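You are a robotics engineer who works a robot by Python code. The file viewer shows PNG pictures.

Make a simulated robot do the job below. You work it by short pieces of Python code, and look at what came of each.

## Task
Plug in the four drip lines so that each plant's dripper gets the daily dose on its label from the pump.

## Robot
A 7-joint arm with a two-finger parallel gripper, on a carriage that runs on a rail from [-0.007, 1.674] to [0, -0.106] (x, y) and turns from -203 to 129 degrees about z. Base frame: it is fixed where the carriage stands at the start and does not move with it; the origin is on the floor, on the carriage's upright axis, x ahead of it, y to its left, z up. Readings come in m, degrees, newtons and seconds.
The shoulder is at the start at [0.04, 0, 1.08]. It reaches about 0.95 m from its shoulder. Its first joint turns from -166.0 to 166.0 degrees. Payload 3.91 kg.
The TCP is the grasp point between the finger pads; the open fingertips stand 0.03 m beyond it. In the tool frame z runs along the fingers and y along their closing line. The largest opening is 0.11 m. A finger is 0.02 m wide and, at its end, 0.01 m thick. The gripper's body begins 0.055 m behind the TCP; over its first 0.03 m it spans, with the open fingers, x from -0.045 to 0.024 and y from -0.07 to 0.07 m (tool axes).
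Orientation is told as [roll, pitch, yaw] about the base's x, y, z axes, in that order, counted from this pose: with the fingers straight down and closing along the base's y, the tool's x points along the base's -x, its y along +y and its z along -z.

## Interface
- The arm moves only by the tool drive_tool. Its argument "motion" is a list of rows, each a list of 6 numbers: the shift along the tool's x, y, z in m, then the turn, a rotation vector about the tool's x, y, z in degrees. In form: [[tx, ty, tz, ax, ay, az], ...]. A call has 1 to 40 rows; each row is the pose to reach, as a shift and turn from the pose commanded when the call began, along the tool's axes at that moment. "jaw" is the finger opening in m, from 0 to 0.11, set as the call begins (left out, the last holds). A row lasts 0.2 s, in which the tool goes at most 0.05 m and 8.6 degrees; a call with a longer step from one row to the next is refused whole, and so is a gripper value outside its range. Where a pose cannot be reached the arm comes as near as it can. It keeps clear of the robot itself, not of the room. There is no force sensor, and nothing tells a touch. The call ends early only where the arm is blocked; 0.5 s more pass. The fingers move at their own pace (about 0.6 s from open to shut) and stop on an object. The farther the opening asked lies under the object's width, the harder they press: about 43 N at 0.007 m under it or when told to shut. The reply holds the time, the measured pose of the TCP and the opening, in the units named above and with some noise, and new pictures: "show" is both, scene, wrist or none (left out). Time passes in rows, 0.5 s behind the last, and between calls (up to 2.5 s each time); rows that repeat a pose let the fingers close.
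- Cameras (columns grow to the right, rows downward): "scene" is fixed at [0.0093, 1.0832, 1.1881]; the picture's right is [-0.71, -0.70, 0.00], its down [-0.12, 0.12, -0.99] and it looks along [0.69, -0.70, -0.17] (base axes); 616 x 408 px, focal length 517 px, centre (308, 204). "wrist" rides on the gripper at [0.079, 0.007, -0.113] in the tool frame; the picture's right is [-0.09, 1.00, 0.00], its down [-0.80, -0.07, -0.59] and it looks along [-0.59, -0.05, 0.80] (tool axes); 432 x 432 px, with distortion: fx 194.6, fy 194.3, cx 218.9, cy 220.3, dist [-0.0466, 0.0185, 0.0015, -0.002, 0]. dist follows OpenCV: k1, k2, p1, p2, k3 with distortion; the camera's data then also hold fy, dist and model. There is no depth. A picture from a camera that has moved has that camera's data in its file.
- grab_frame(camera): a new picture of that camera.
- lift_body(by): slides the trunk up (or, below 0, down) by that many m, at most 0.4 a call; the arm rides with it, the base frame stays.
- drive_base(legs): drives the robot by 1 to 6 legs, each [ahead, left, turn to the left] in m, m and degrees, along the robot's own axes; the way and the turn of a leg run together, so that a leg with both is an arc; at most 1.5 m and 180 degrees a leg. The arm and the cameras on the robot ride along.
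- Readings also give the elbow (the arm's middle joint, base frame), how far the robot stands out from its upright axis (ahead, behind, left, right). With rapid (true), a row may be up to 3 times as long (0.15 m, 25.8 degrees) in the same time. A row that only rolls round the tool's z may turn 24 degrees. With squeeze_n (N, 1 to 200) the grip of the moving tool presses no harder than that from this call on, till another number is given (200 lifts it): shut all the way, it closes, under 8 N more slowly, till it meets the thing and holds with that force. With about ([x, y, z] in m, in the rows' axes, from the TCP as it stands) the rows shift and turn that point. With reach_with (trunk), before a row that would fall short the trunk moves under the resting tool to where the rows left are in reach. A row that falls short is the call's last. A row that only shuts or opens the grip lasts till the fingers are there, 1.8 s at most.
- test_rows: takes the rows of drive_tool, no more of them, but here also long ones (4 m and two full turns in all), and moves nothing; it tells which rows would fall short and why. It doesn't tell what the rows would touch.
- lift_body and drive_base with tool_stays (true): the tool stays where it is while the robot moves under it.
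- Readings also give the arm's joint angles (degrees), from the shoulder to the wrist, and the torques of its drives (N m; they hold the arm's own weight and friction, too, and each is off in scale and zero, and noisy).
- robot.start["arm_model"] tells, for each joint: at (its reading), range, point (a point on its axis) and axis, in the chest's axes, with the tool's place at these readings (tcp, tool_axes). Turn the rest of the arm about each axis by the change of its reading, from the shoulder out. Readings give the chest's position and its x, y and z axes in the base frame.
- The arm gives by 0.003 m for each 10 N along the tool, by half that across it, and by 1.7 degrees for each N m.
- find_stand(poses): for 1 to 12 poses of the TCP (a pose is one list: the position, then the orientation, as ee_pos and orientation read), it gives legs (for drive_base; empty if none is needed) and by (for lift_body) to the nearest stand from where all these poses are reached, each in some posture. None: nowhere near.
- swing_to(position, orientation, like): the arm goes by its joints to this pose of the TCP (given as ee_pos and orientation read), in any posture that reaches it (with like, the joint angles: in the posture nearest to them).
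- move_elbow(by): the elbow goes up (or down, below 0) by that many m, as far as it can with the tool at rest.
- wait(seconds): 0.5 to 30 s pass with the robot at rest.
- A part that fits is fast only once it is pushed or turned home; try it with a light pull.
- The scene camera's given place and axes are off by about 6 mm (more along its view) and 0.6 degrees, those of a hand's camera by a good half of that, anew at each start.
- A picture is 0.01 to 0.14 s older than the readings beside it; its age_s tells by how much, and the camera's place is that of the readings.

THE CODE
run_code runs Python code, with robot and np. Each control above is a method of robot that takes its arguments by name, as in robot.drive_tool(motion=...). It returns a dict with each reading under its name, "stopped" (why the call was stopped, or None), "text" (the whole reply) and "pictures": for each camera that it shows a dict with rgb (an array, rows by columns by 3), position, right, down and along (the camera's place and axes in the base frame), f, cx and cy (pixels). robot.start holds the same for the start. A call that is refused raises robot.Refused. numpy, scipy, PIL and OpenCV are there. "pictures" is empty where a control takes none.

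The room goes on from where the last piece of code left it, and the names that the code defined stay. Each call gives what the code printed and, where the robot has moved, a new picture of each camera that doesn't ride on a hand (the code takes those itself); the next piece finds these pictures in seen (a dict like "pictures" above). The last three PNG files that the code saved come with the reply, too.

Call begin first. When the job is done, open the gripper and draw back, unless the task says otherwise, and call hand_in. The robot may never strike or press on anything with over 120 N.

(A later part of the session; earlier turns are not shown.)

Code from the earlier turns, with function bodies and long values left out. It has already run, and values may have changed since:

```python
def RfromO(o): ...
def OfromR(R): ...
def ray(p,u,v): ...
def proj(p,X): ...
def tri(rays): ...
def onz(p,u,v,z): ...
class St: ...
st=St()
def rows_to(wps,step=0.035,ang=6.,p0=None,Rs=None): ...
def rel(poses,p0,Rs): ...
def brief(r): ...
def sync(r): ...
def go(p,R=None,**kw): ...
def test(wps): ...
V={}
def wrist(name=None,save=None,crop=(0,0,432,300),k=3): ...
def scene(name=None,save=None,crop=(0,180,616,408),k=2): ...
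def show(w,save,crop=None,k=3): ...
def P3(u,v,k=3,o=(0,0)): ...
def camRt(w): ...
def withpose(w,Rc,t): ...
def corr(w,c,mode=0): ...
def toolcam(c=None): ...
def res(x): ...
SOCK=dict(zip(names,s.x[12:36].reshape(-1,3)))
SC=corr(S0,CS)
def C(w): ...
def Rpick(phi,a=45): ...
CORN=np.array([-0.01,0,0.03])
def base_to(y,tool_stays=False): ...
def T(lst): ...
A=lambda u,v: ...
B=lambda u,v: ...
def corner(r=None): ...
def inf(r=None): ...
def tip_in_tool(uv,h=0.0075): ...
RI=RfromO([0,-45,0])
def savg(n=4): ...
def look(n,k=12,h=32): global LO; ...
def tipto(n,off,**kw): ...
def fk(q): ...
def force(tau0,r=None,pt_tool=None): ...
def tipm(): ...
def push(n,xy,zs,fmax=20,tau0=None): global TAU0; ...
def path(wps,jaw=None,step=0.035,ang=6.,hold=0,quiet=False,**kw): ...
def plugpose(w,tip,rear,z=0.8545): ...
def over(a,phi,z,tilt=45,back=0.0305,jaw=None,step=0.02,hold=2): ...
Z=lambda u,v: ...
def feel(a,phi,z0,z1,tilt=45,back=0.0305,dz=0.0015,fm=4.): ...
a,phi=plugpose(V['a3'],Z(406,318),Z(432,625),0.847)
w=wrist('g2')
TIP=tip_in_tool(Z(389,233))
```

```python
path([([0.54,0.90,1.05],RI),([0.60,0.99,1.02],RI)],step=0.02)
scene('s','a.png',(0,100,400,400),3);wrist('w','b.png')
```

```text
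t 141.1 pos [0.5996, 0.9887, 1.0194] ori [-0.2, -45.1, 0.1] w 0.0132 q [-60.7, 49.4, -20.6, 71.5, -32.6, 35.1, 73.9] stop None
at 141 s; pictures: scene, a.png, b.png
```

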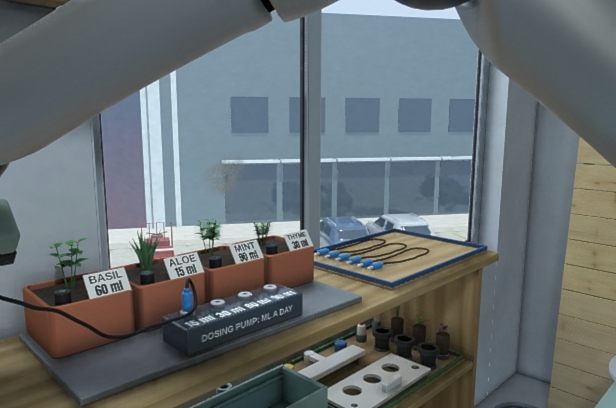

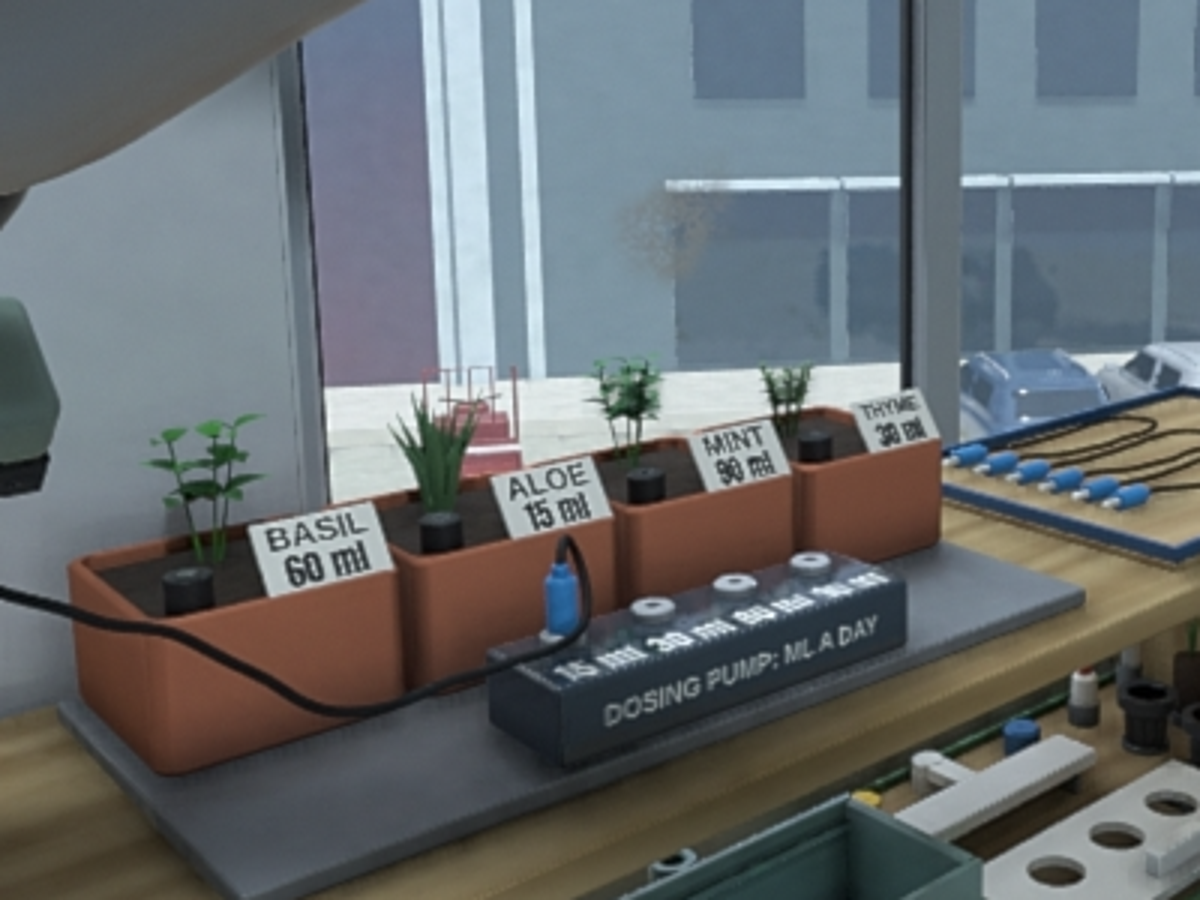

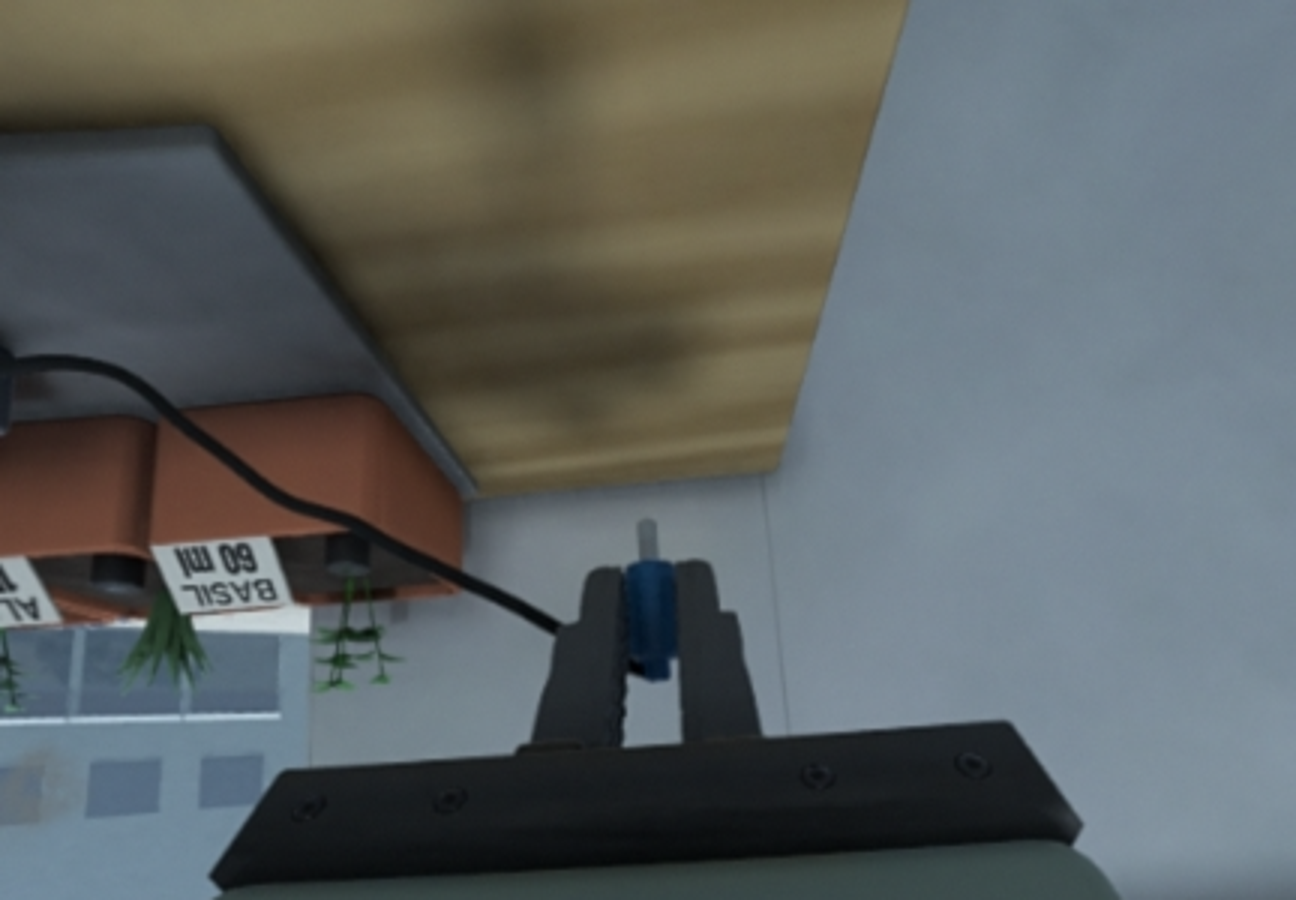

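```python
print(onz(C(V['w']),*P3(780,470),0.84),onz(C(V['w']),*P3(905,5),0.84))
tgt=SOCK['aloe']+[0,0,0.05]-RI@TIP;print(tgt)
path([([0.64,0.90,1.04],RI),([0.68,0.80,1.06],RI),(tgt,RI)],step=0.015)
scene('s','a.png',(0,130,320,380),4);wrist('w','b.png')
```

```text
[0.8706 1.0767 0.84  ] [0.5929 1.0733 0.84  ]
[0.7108 0.7016 1.0318]
t 146.0 pos [0.7118, 0.7026, 1.0314] ori [0.0, -44.9, 0.1] w 0.0132 q [-30.8, 36.9, -15.1, 91.2, -31.6, 12.3, 50.6] stop None
at 146 s; pictures: scene, a.png, b.png
```

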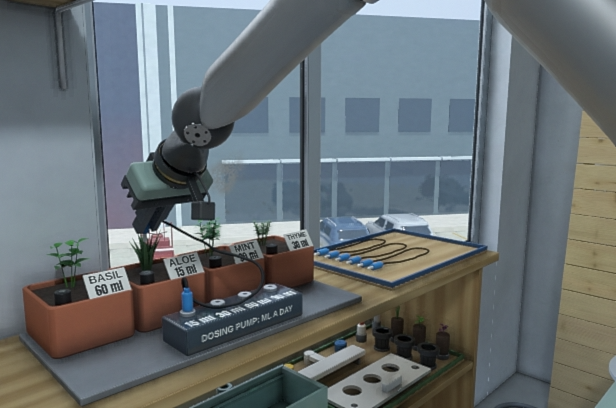

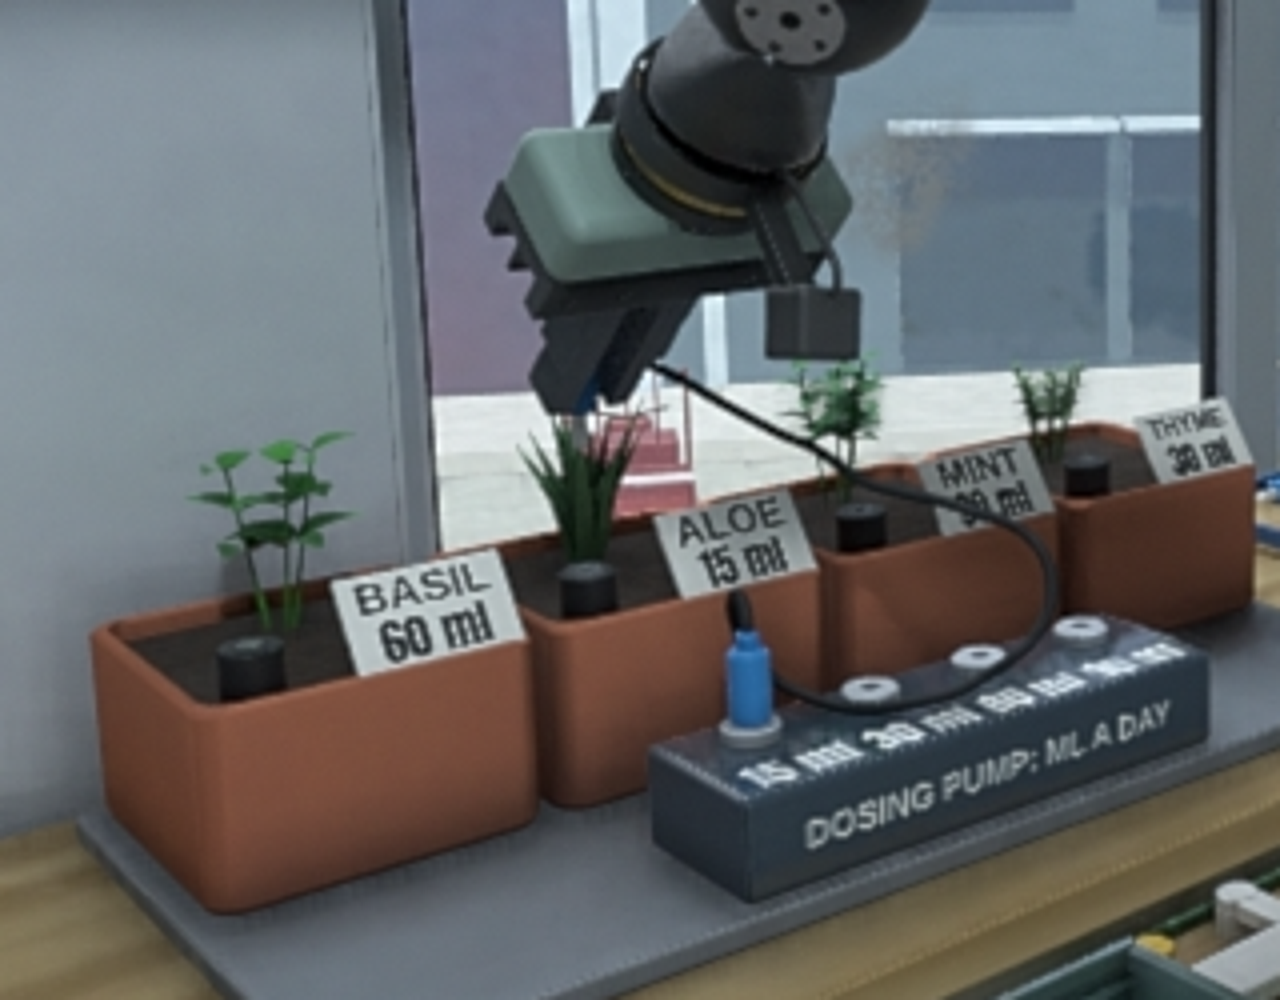

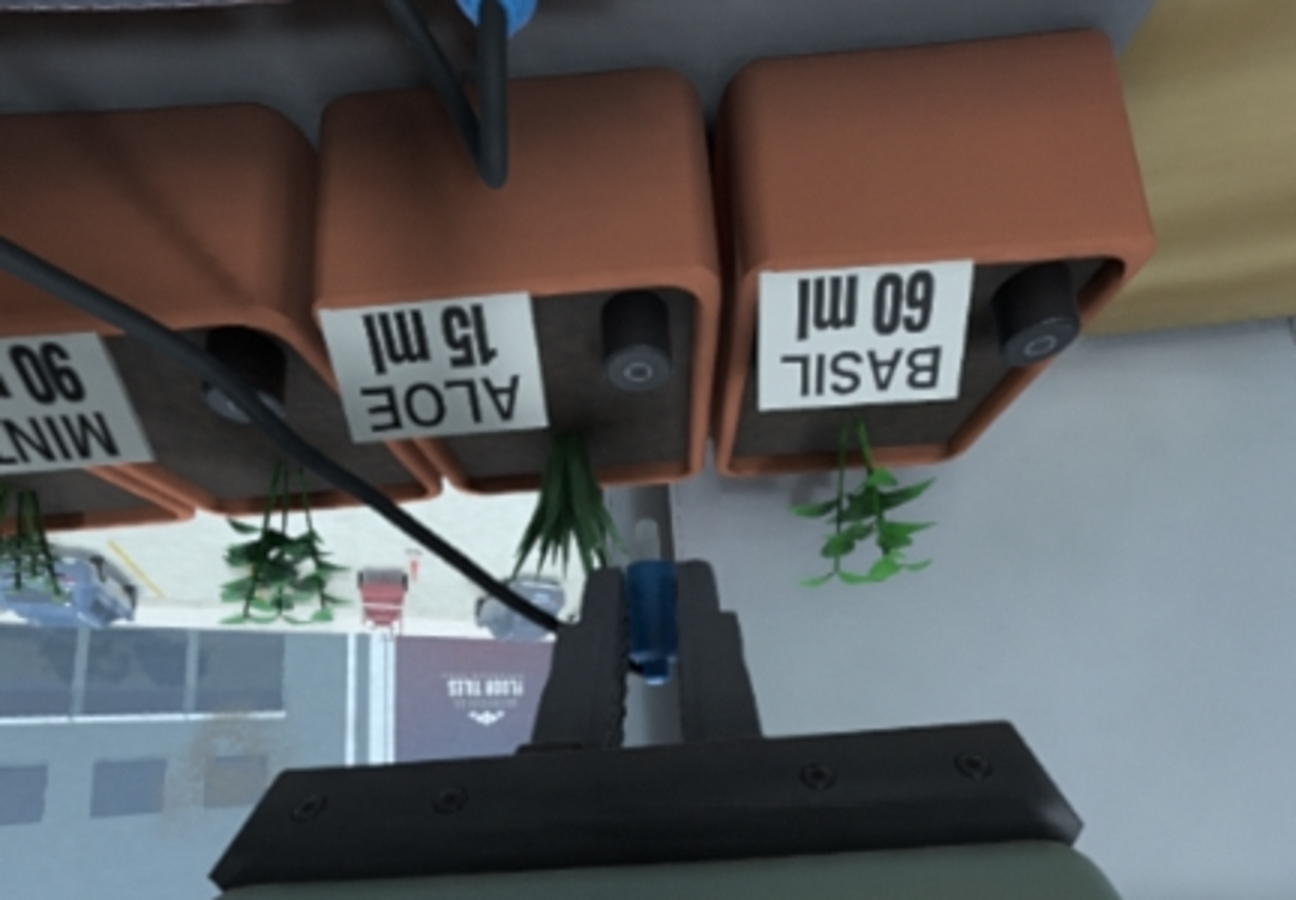

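```python
path([([0.66,0.62,1.08],RI),([0.64,0.40,1.07],RI)],step=0.02)
scene('s','a.png',(80,130,400,380),3)
path([([0.68,0.55,1.06],RI),(tgt+[-0.01,0,0.02],RI)],step=0.015)
scene('s','b.png',(0,130,320,380),4);wrist('w','c.png')
```

```text
t 150.5 pos [0.6407, 0.4014, 1.0699] ori [-0.1, -44.9, 0.2] w 0.0132 q [39.6, 24.2, 32.7, 109.4, -25.8, 6.2, 10.1] stop None
t 155.4 pos [0.7003, 0.7024, 1.0504] ori [0.0, -45.0, 0.2] w 0.0132 q [-31.6, 34.2, -15.2, 92.5, -31.1, 13.9, 49.8] stop None
at 155 s; pictures: scene, a.png, b.png, c.png
```

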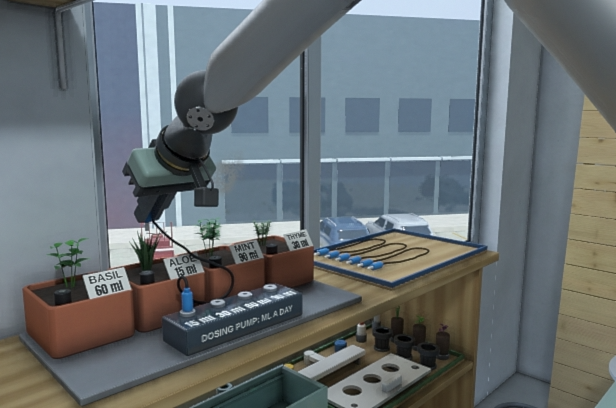

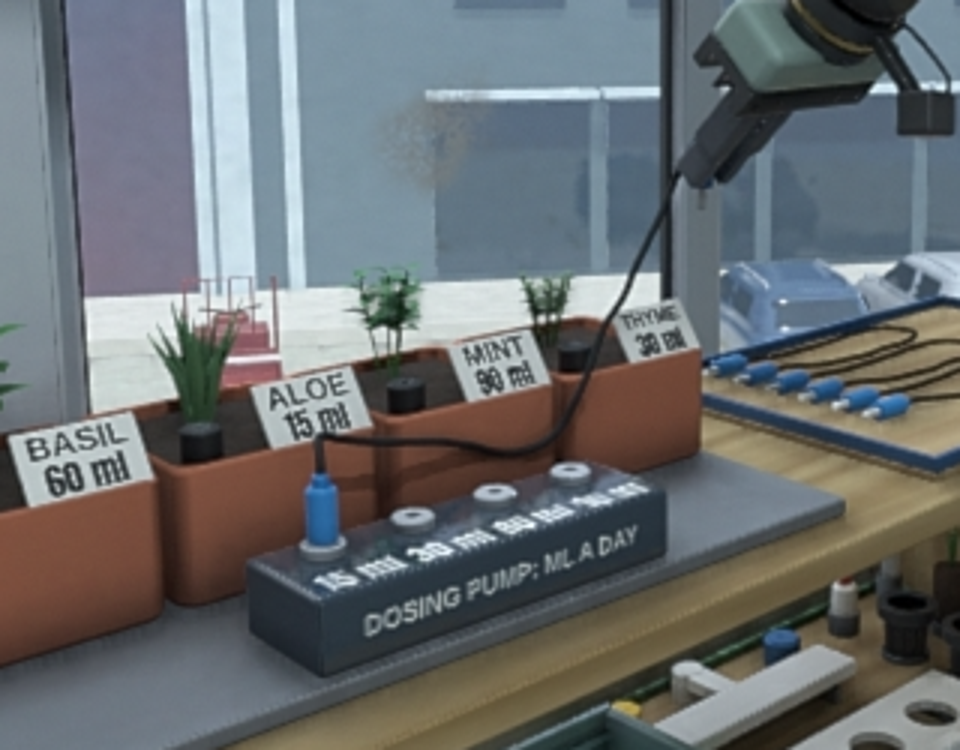

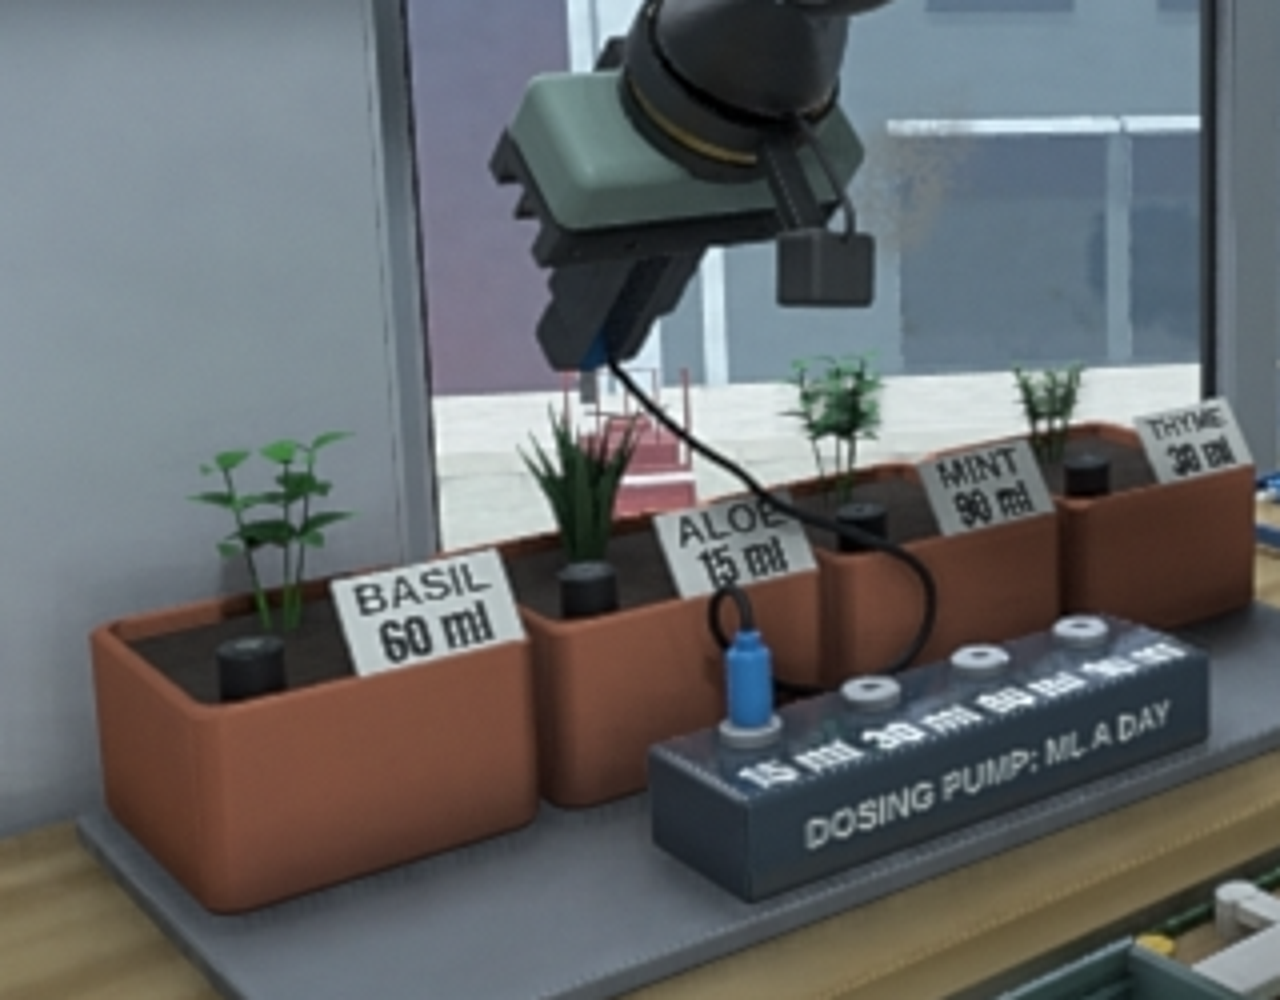

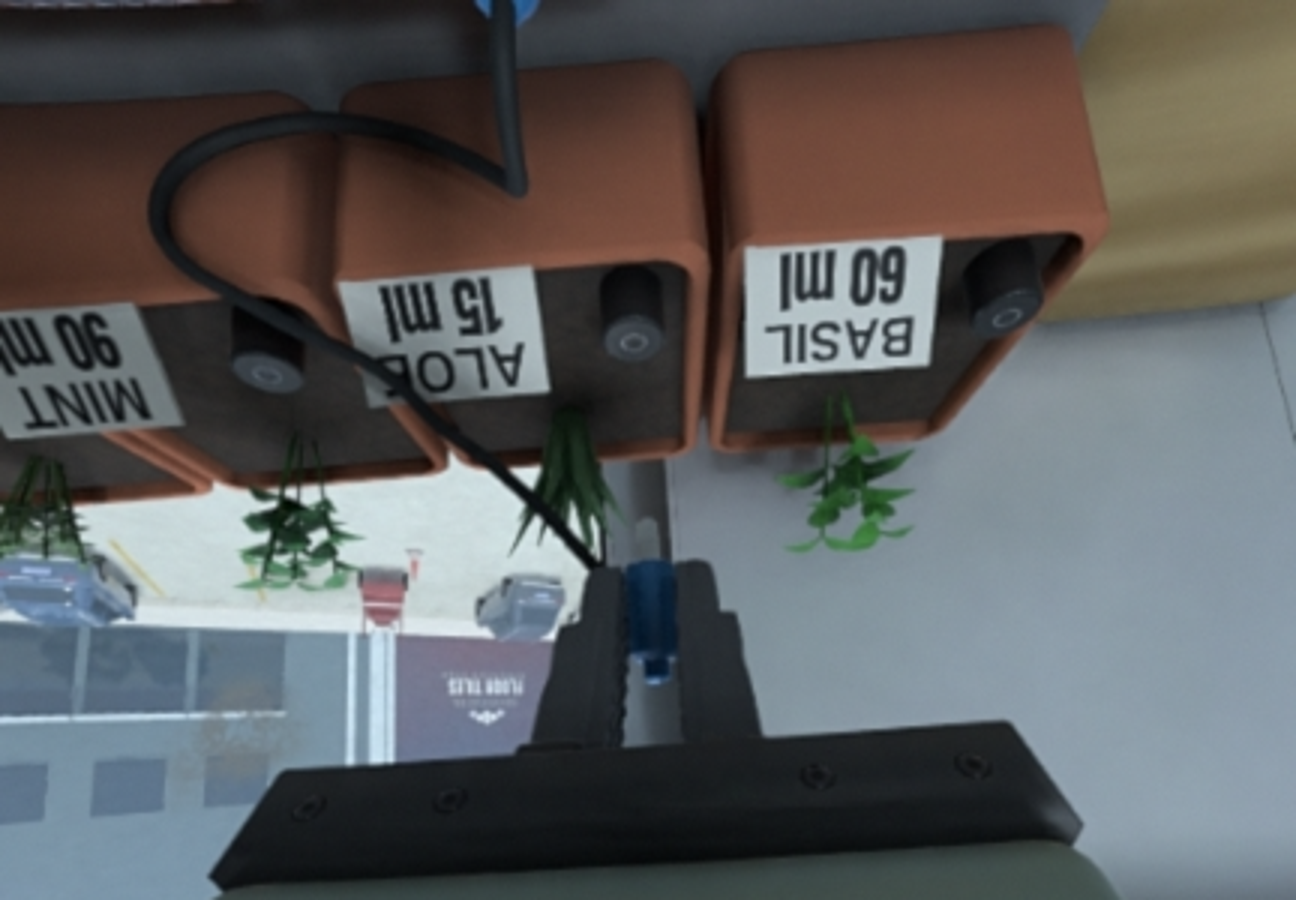

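```python
tipto('aloe',[0,0,25],step=0.012);tipto('aloe',[0,0,5],step=0.008,hold=2)
scene('s','a.png',(0,130,320,380),4);wrist('w','b.png');look('aloe')
```

```text
tip [0.7324 0.7015 0.9426] tip-sock mm [0.8 0.2 5.3] cmd [0. 0. 5.]
pred wrist: sock [278. 198.] tip [296. 254.]  scene: sock [924. 624.] tip [915. 570.]
at 158 s; pictures: scene, a.png, b.png, look.png
```

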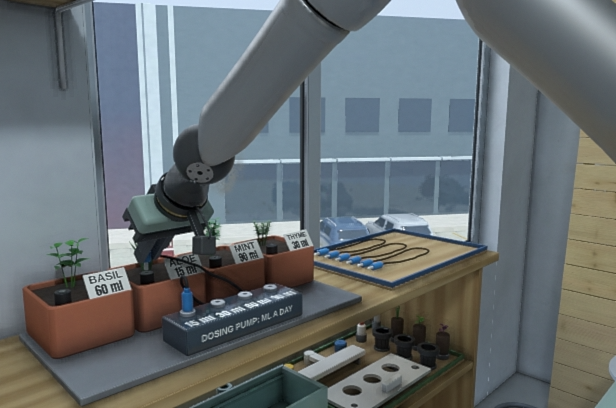

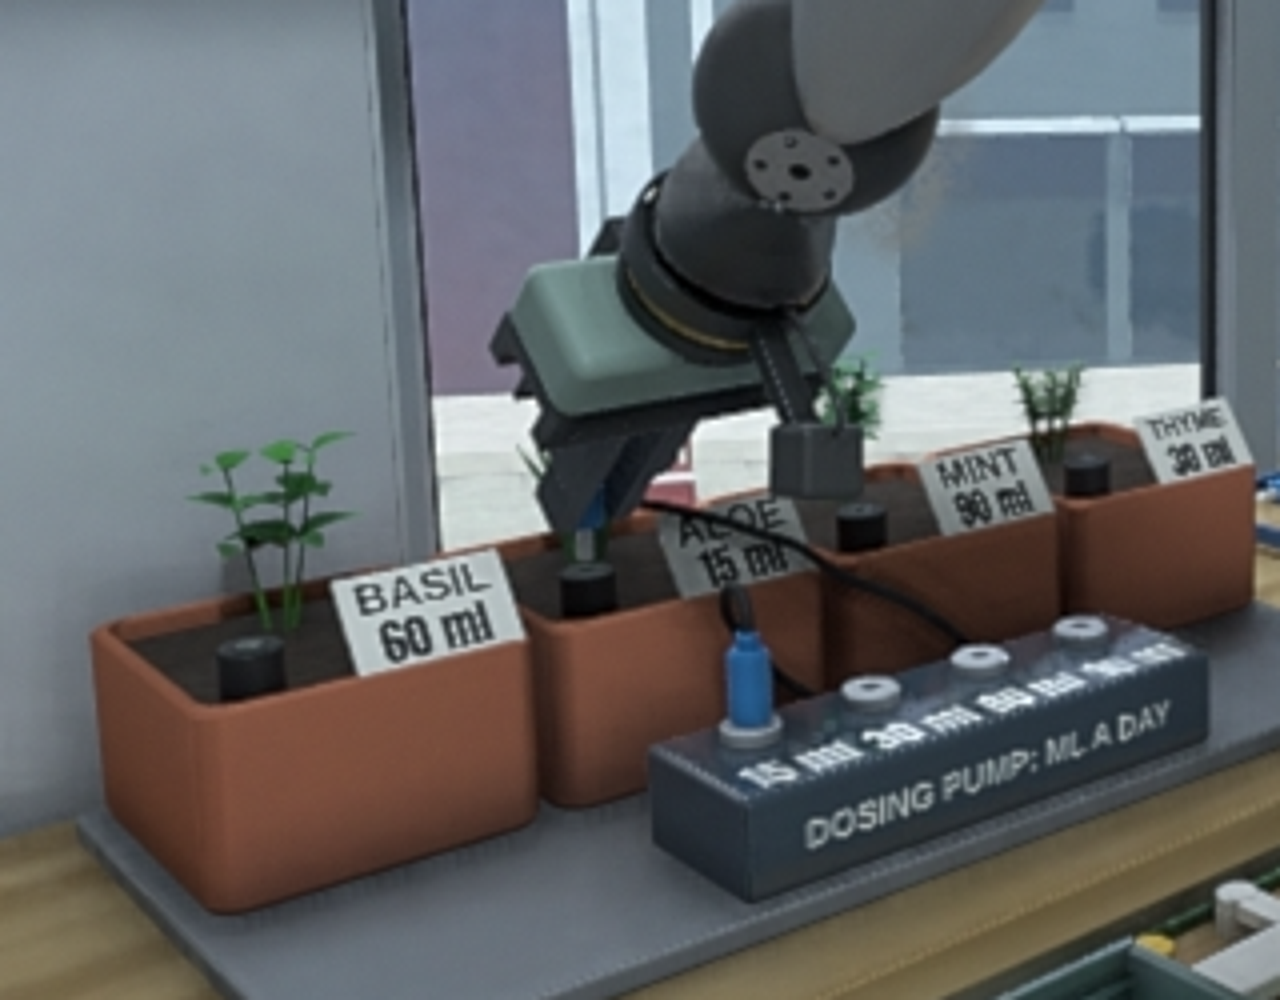

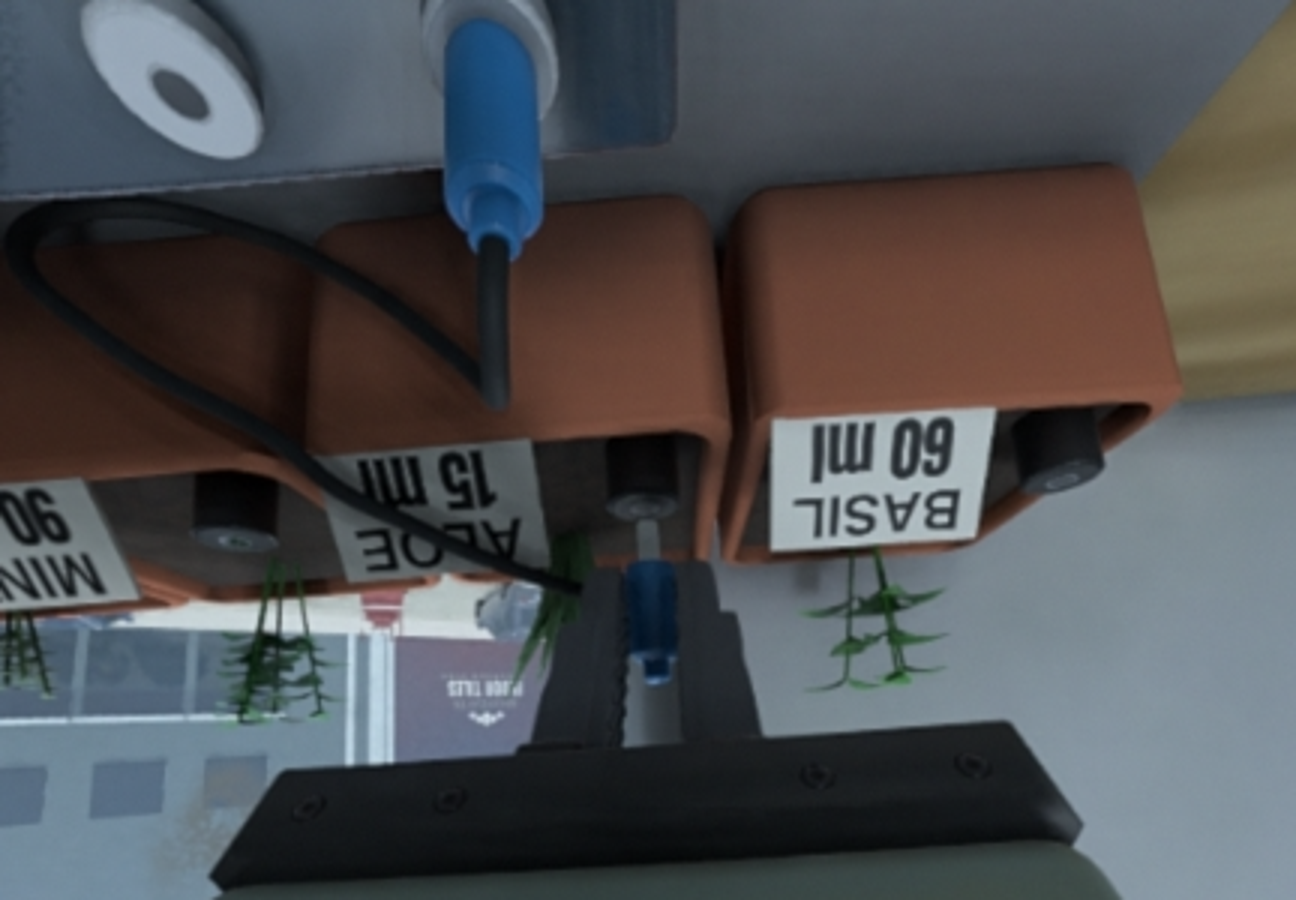

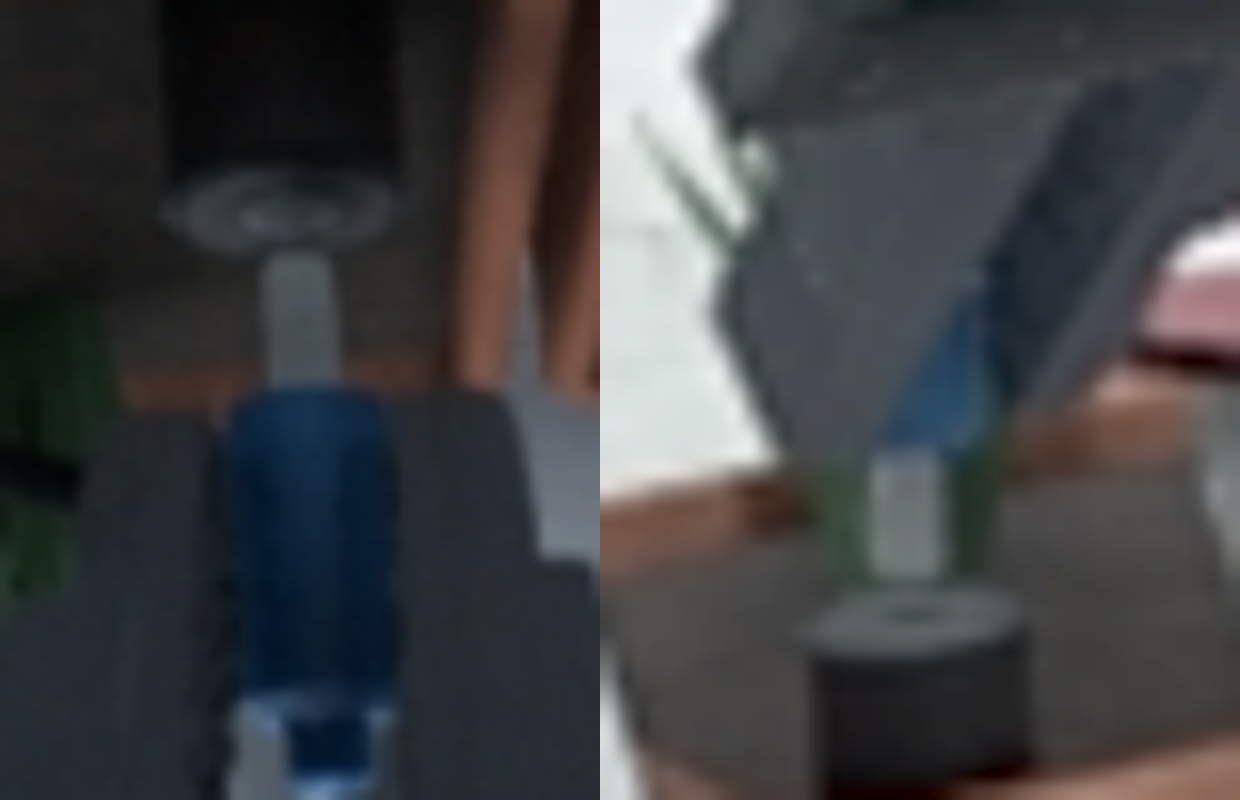

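```python
def fix(n,cur,ws,wt,ss,stp):
    dy=(wt-ws)/10*0.165/194.6*1000
    d=SOCK[n]-SC['position'];dep=d@SC['along'];h=np.linalg.norm(d[:2]);rt=np.array([d[1],-d[0]])/h
    s=(stp-ss)/16*dep*dep/np.linalg.norm(d)/516.6*1000
    dx=(s-rt[1]*dy)/rt[0];print('err',round(dx,2),round(dy,2));return (cur[0]-dx,cur[1]-dy)
xy=fix('aloe',(0,0),283,296,919,910)
tipto('aloe',[xy[0],xy[1],3],hold=1)
push('aloe',xy,[1,-1,-3,-5,-7],fmax=8);look('aloe')
```

```text
err -0.32 1.1
1 tip [ 1.1 -0.1  1.8] F [ 0.3 -0.   0.6] [-0.1, -45.1, 0.2] 0.0132
-1 tip [1.1 0.  1.6] F [2.9 0.2 3.5] [0.0, -45.4, 0.2] 0.0132
-3 tip [1.3 0.2 0.5] F [2.4 1.2 4.5] [0.1, -45.4, 0.2] 0.0132
-5 tip [1.  0.3 0.2] F [0.5 0.1 6.3] [0.1, -45.3, 0.2] 0.0132
-7 tip [-1.7  0.3 -5.9] F [-4.9  0.6  2.6] [0.0, -44.8, 0.2] 0.0132
tip [0.7299 0.7016 0.9315] tip-sock mm [-1.7  0.3 -5.9] cmd [ 0.3 -1.1 -7. ]
pred wrist: sock [292. 310.] tip [296. 254.]  scene: sock [924. 624.] tip [933. 687.]
at 161 s; pictures: scene, look.png
```

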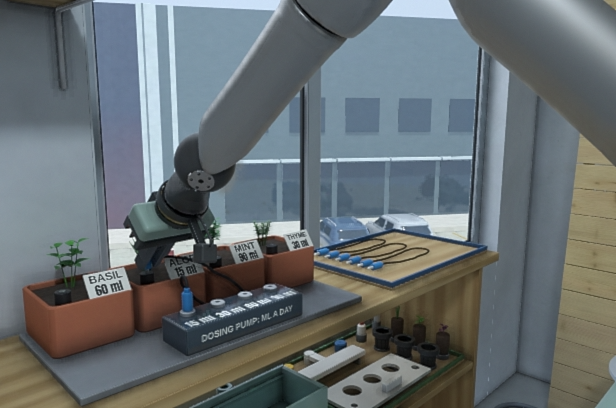

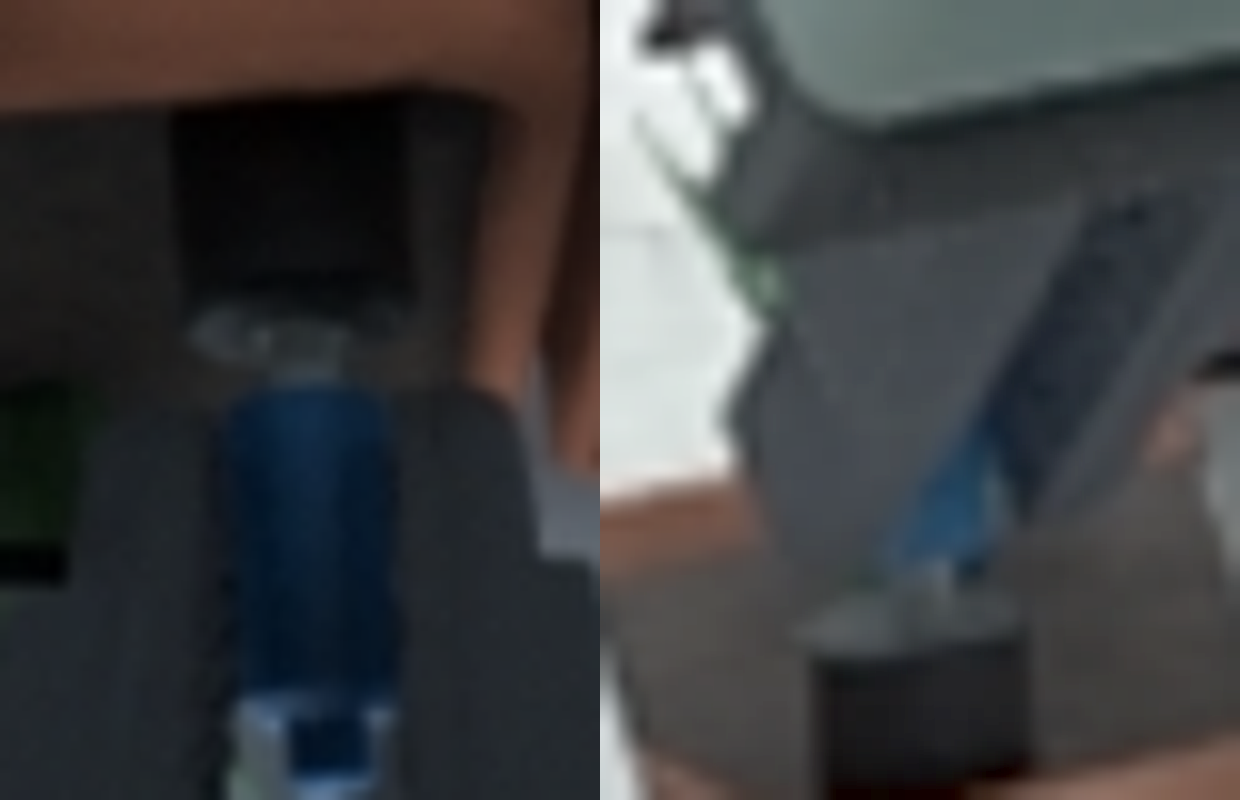

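```python
xy=(-1.3,-0.9)
push('aloe',xy,[-9,-11,-13,-15,-17,-19,-21,-23],fmax=19,tau0=1);look('aloe')
```

```text
-9 tip [-1.1  0.5 -7. ] F [1.1 1.5 4.3] [0.2, -45.2, 0.0] 0.0132
-11 tip [-1.2  0.4 -7.5] F [3.2 0.7 5.7] [0.1, -45.3, -0.1] 0.0132
-13 tip [-0.8 -0.1 -8.5] F [2.4 1.1 7.5] [0.1, -45.3, 0.1] 0.0132
-15 tip [ -1.1   0.5 -11.6] F [1.6 1.  6. ] [0.1, -45.3, 0.1] 0.0132
-17 tip [ -2.2   0.9 -12. ] F [0.6 0.6 7.2] [0.1, -45.3, 0.1] 0.0132
-19 tip [ -2.    1.  -11.9] F [2.9 0.8 9.2] [0.2, -45.6, 0.2] 0.0132
-21 tip [ -2.    0.8 -11.9] F [ 5.6  0.9 11.8] [0.1, -45.8, 0.0] 0.0132
-23 tip [ -2.1   0.9 -12. ] F [ 5.5  0.9 13.7] [0.2, -45.8, 0.1] 0.0132
tip [0.7295 0.7022 0.9253] tip-sock mm [ -2.1   0.9 -12. ] cmd [ -1.3  -0.9 -23. ]
pred wrist: sock [308. 395.] tip [296. 254.]  scene: sock [924. 624.] tip [932. 750.]
at 165 s; pictures: scene, look.png
```

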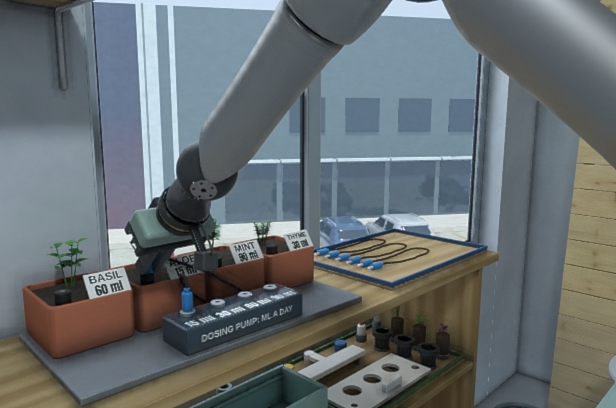

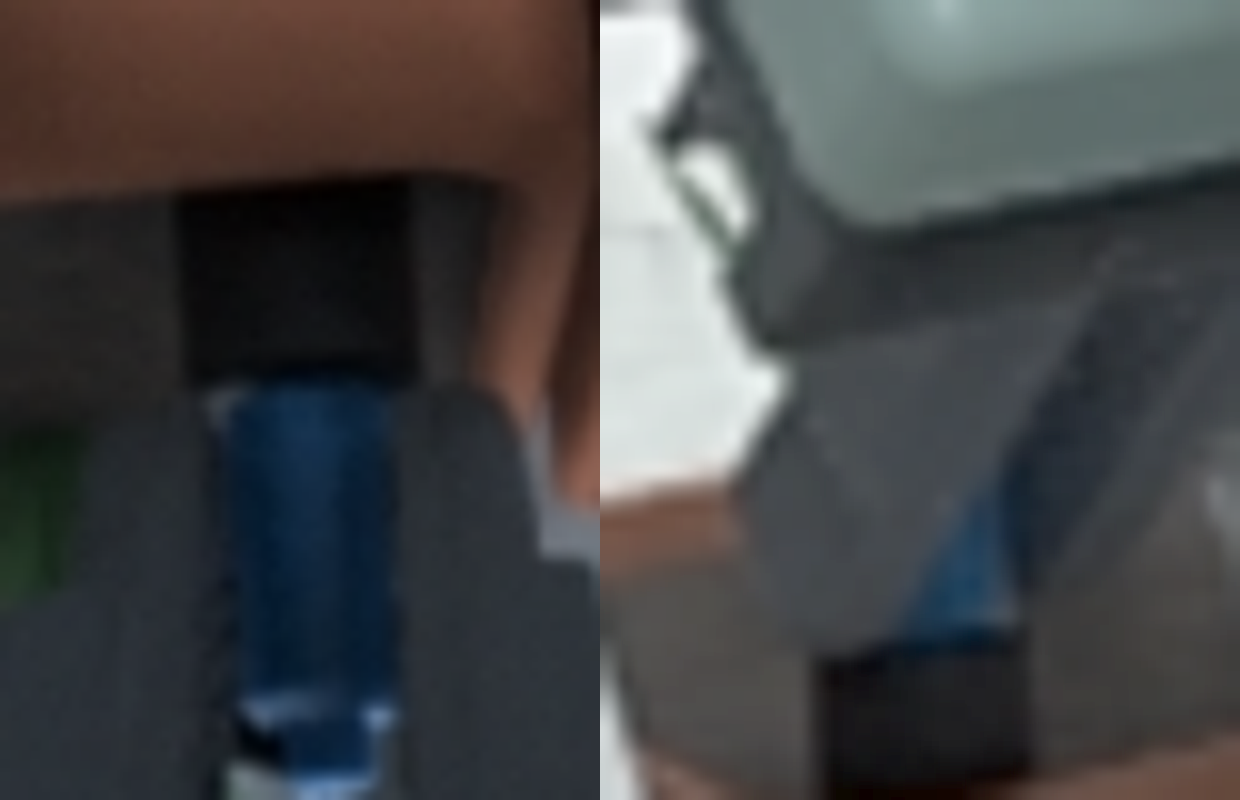

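```python
push('aloe',xy,[-17,-12,-9.5,-14,-20,-13.5],fmax=25,tau0=1)
go(st.p,RI,jaw=0.025,hold=2)
go(st.p+np.array([-0.03,0,0.03]),RI,step=0.008)
scene('s','a.png',(60,180,320,380),5);wrist('w','b.png')
```

```text
-17 tip [ -1.9   0.9 -11.8] F [3.9 0.5 5.9] [0.1, -45.8, 0.0] 0.0132
-12 tip [ -2.3   0.9 -11.9] F [ 1.   2.  -1.2] [0.1, -44.9, 0.0] 0.0132
-9.5 tip [ -2.2   0.9 -11.9] F [-0.2  3.5 -4.1] [0.2, -44.8, 0.1] 0.0132
-14 tip [ -2.2   1.1 -11.9] F [4.4 2.7 1.5] [0.3, -45.1, 0.2] 0.0132
-20 tip [ -2.    0.9 -12. ] F [3.7 2.  9.9] [0.2, -45.7, 0.0] 0.0132
-13.5 tip [ -2.2   0.9 -11.9] F [1.6 2.1 1.3] [0.1, -45.2, 0.2] 0.0132
t 170.1 pos [0.7094, 0.7007, 0.9666] ori [0.1, -45.2, 0.2] w 0.0254 q [-36.5, 43.8, -23.3, 93.4, -29.7, 3.6, 54.3] stop None
t 171.7 pos [0.679, 0.7011, 0.9992] ori [0.1, -45.2, 0.2] w 0.0254 q [-40.4, 37.9, -25.9, 99.2, -29.6, 4.3, 54.2] stop None
at 172 s; pictures: scene, a.png, b.png
```

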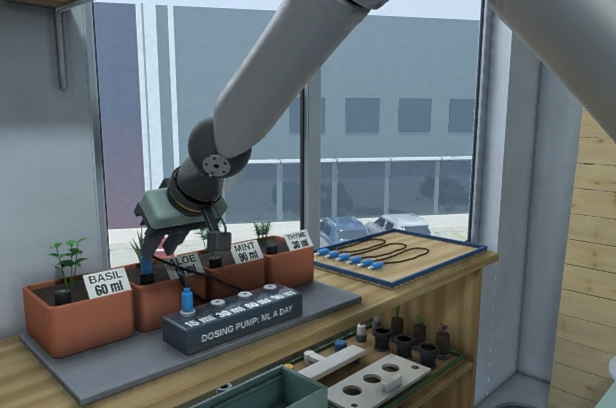

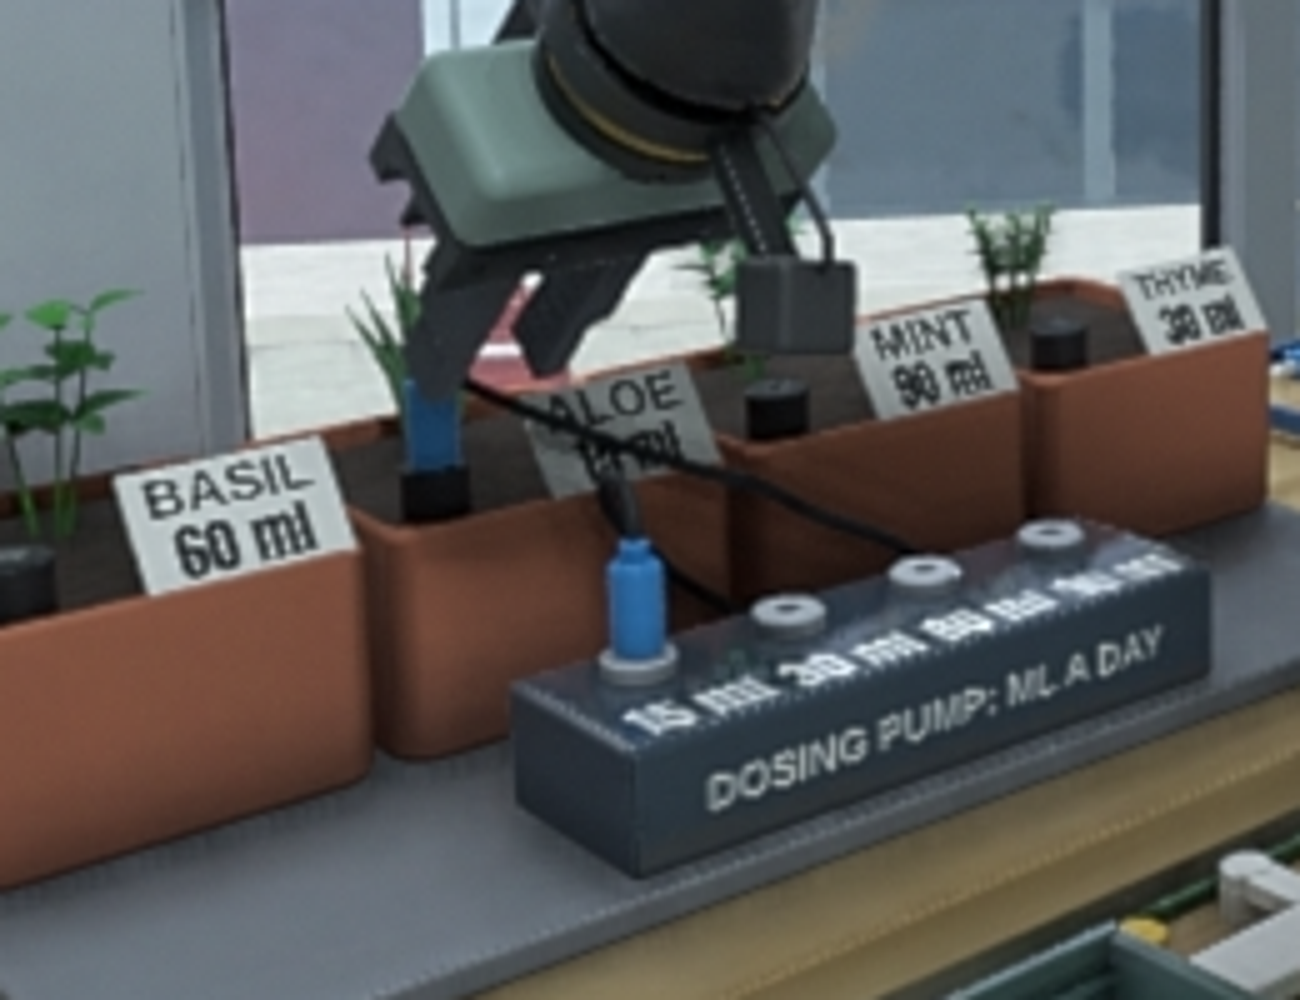

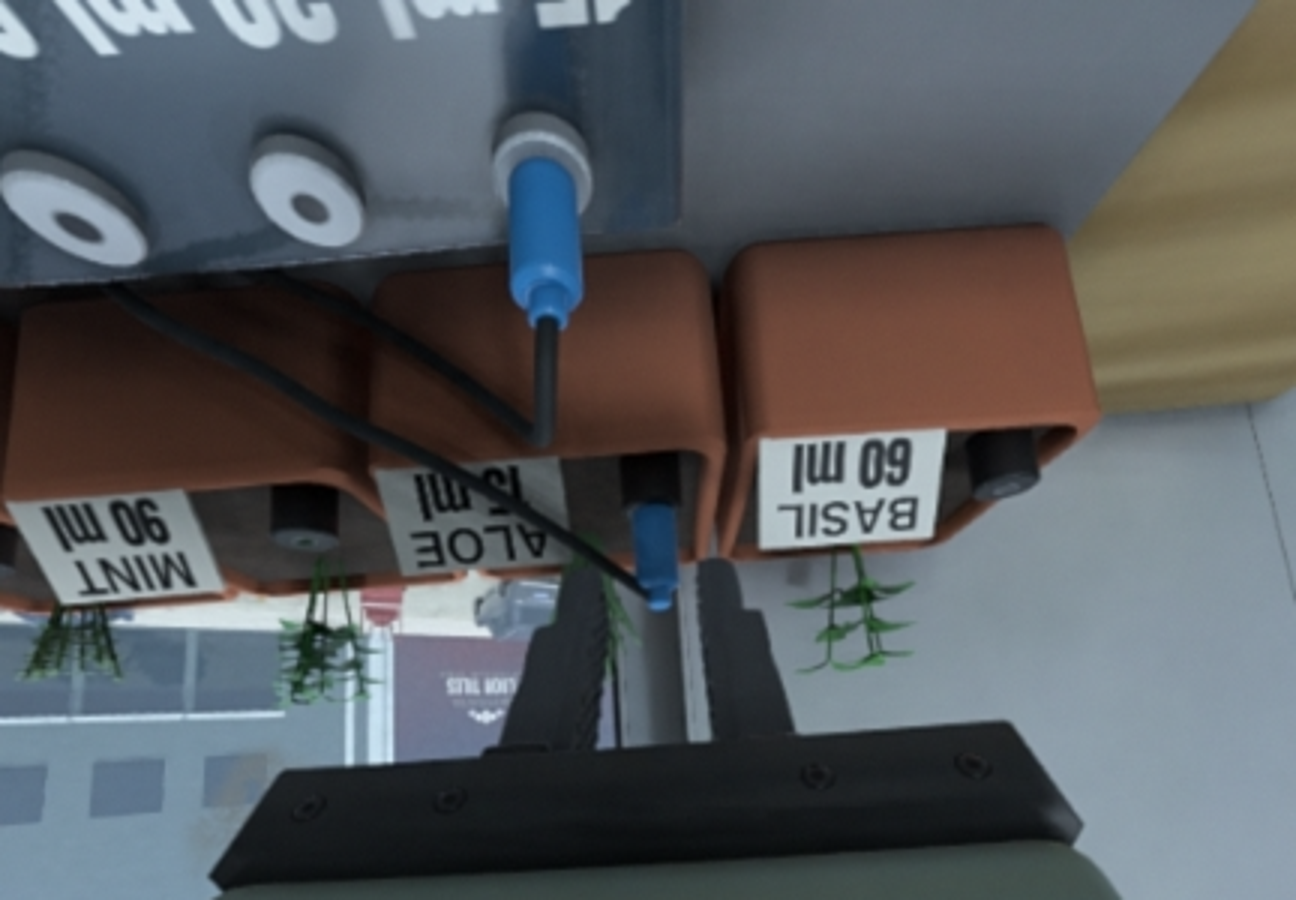

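```python
path([([0.60,0.68,1.08],RI),([0.58,0.62,1.08],RfromO([0,0,-45]))])
base_to(0.1)
go([0.66,0.19,1.00],RfromO([0,15,-90]))
a=np.array([0.7015,0.218,0.8545]);over(a,90,0.868,jaw=0.023)
w=wrist('b1');show(w,'a.png',(160,140,280,260),7)
```

```text
t 175.2 pos [0.5806, 0.6207, 1.0805] ori [0.0, 0.0, -44.9] w 0.0254 q [-22.6, 28.5, -15.4, 86.3, 8.1, 66.2, 50.7] stop None
t 177.8 pos [0.5832, 0.2153, 1.0805] ori [0.1, 0.1, -44.8] w 0.0254 q [-22.6, 28.5, -15.4, 86.4, 8.1, 66.2, 50.7] stop None
[0.0019, 0.1015, 0.1] [-0.0007, 0.1011, 1.0781]
t 180.2 pos [0.6593, 0.1893, 1.0001] ori [-0.1, 14.9, -90.0] w 0.0254 q [-13.5, 43.7, -17.1, 75.4, 29.6, 65.2, 77.8] stop None
corner [0.7024 0.1878 0.8672] dev mm [ 0.9  0.2 -0.8] ori [0.0, 45.1, -90.0] w 0.023 tau [0.53, -20.36, 0.21, -11.16, 0.64, 0.74, 0.16]
at 182 s; pictures: scene, a.png
```

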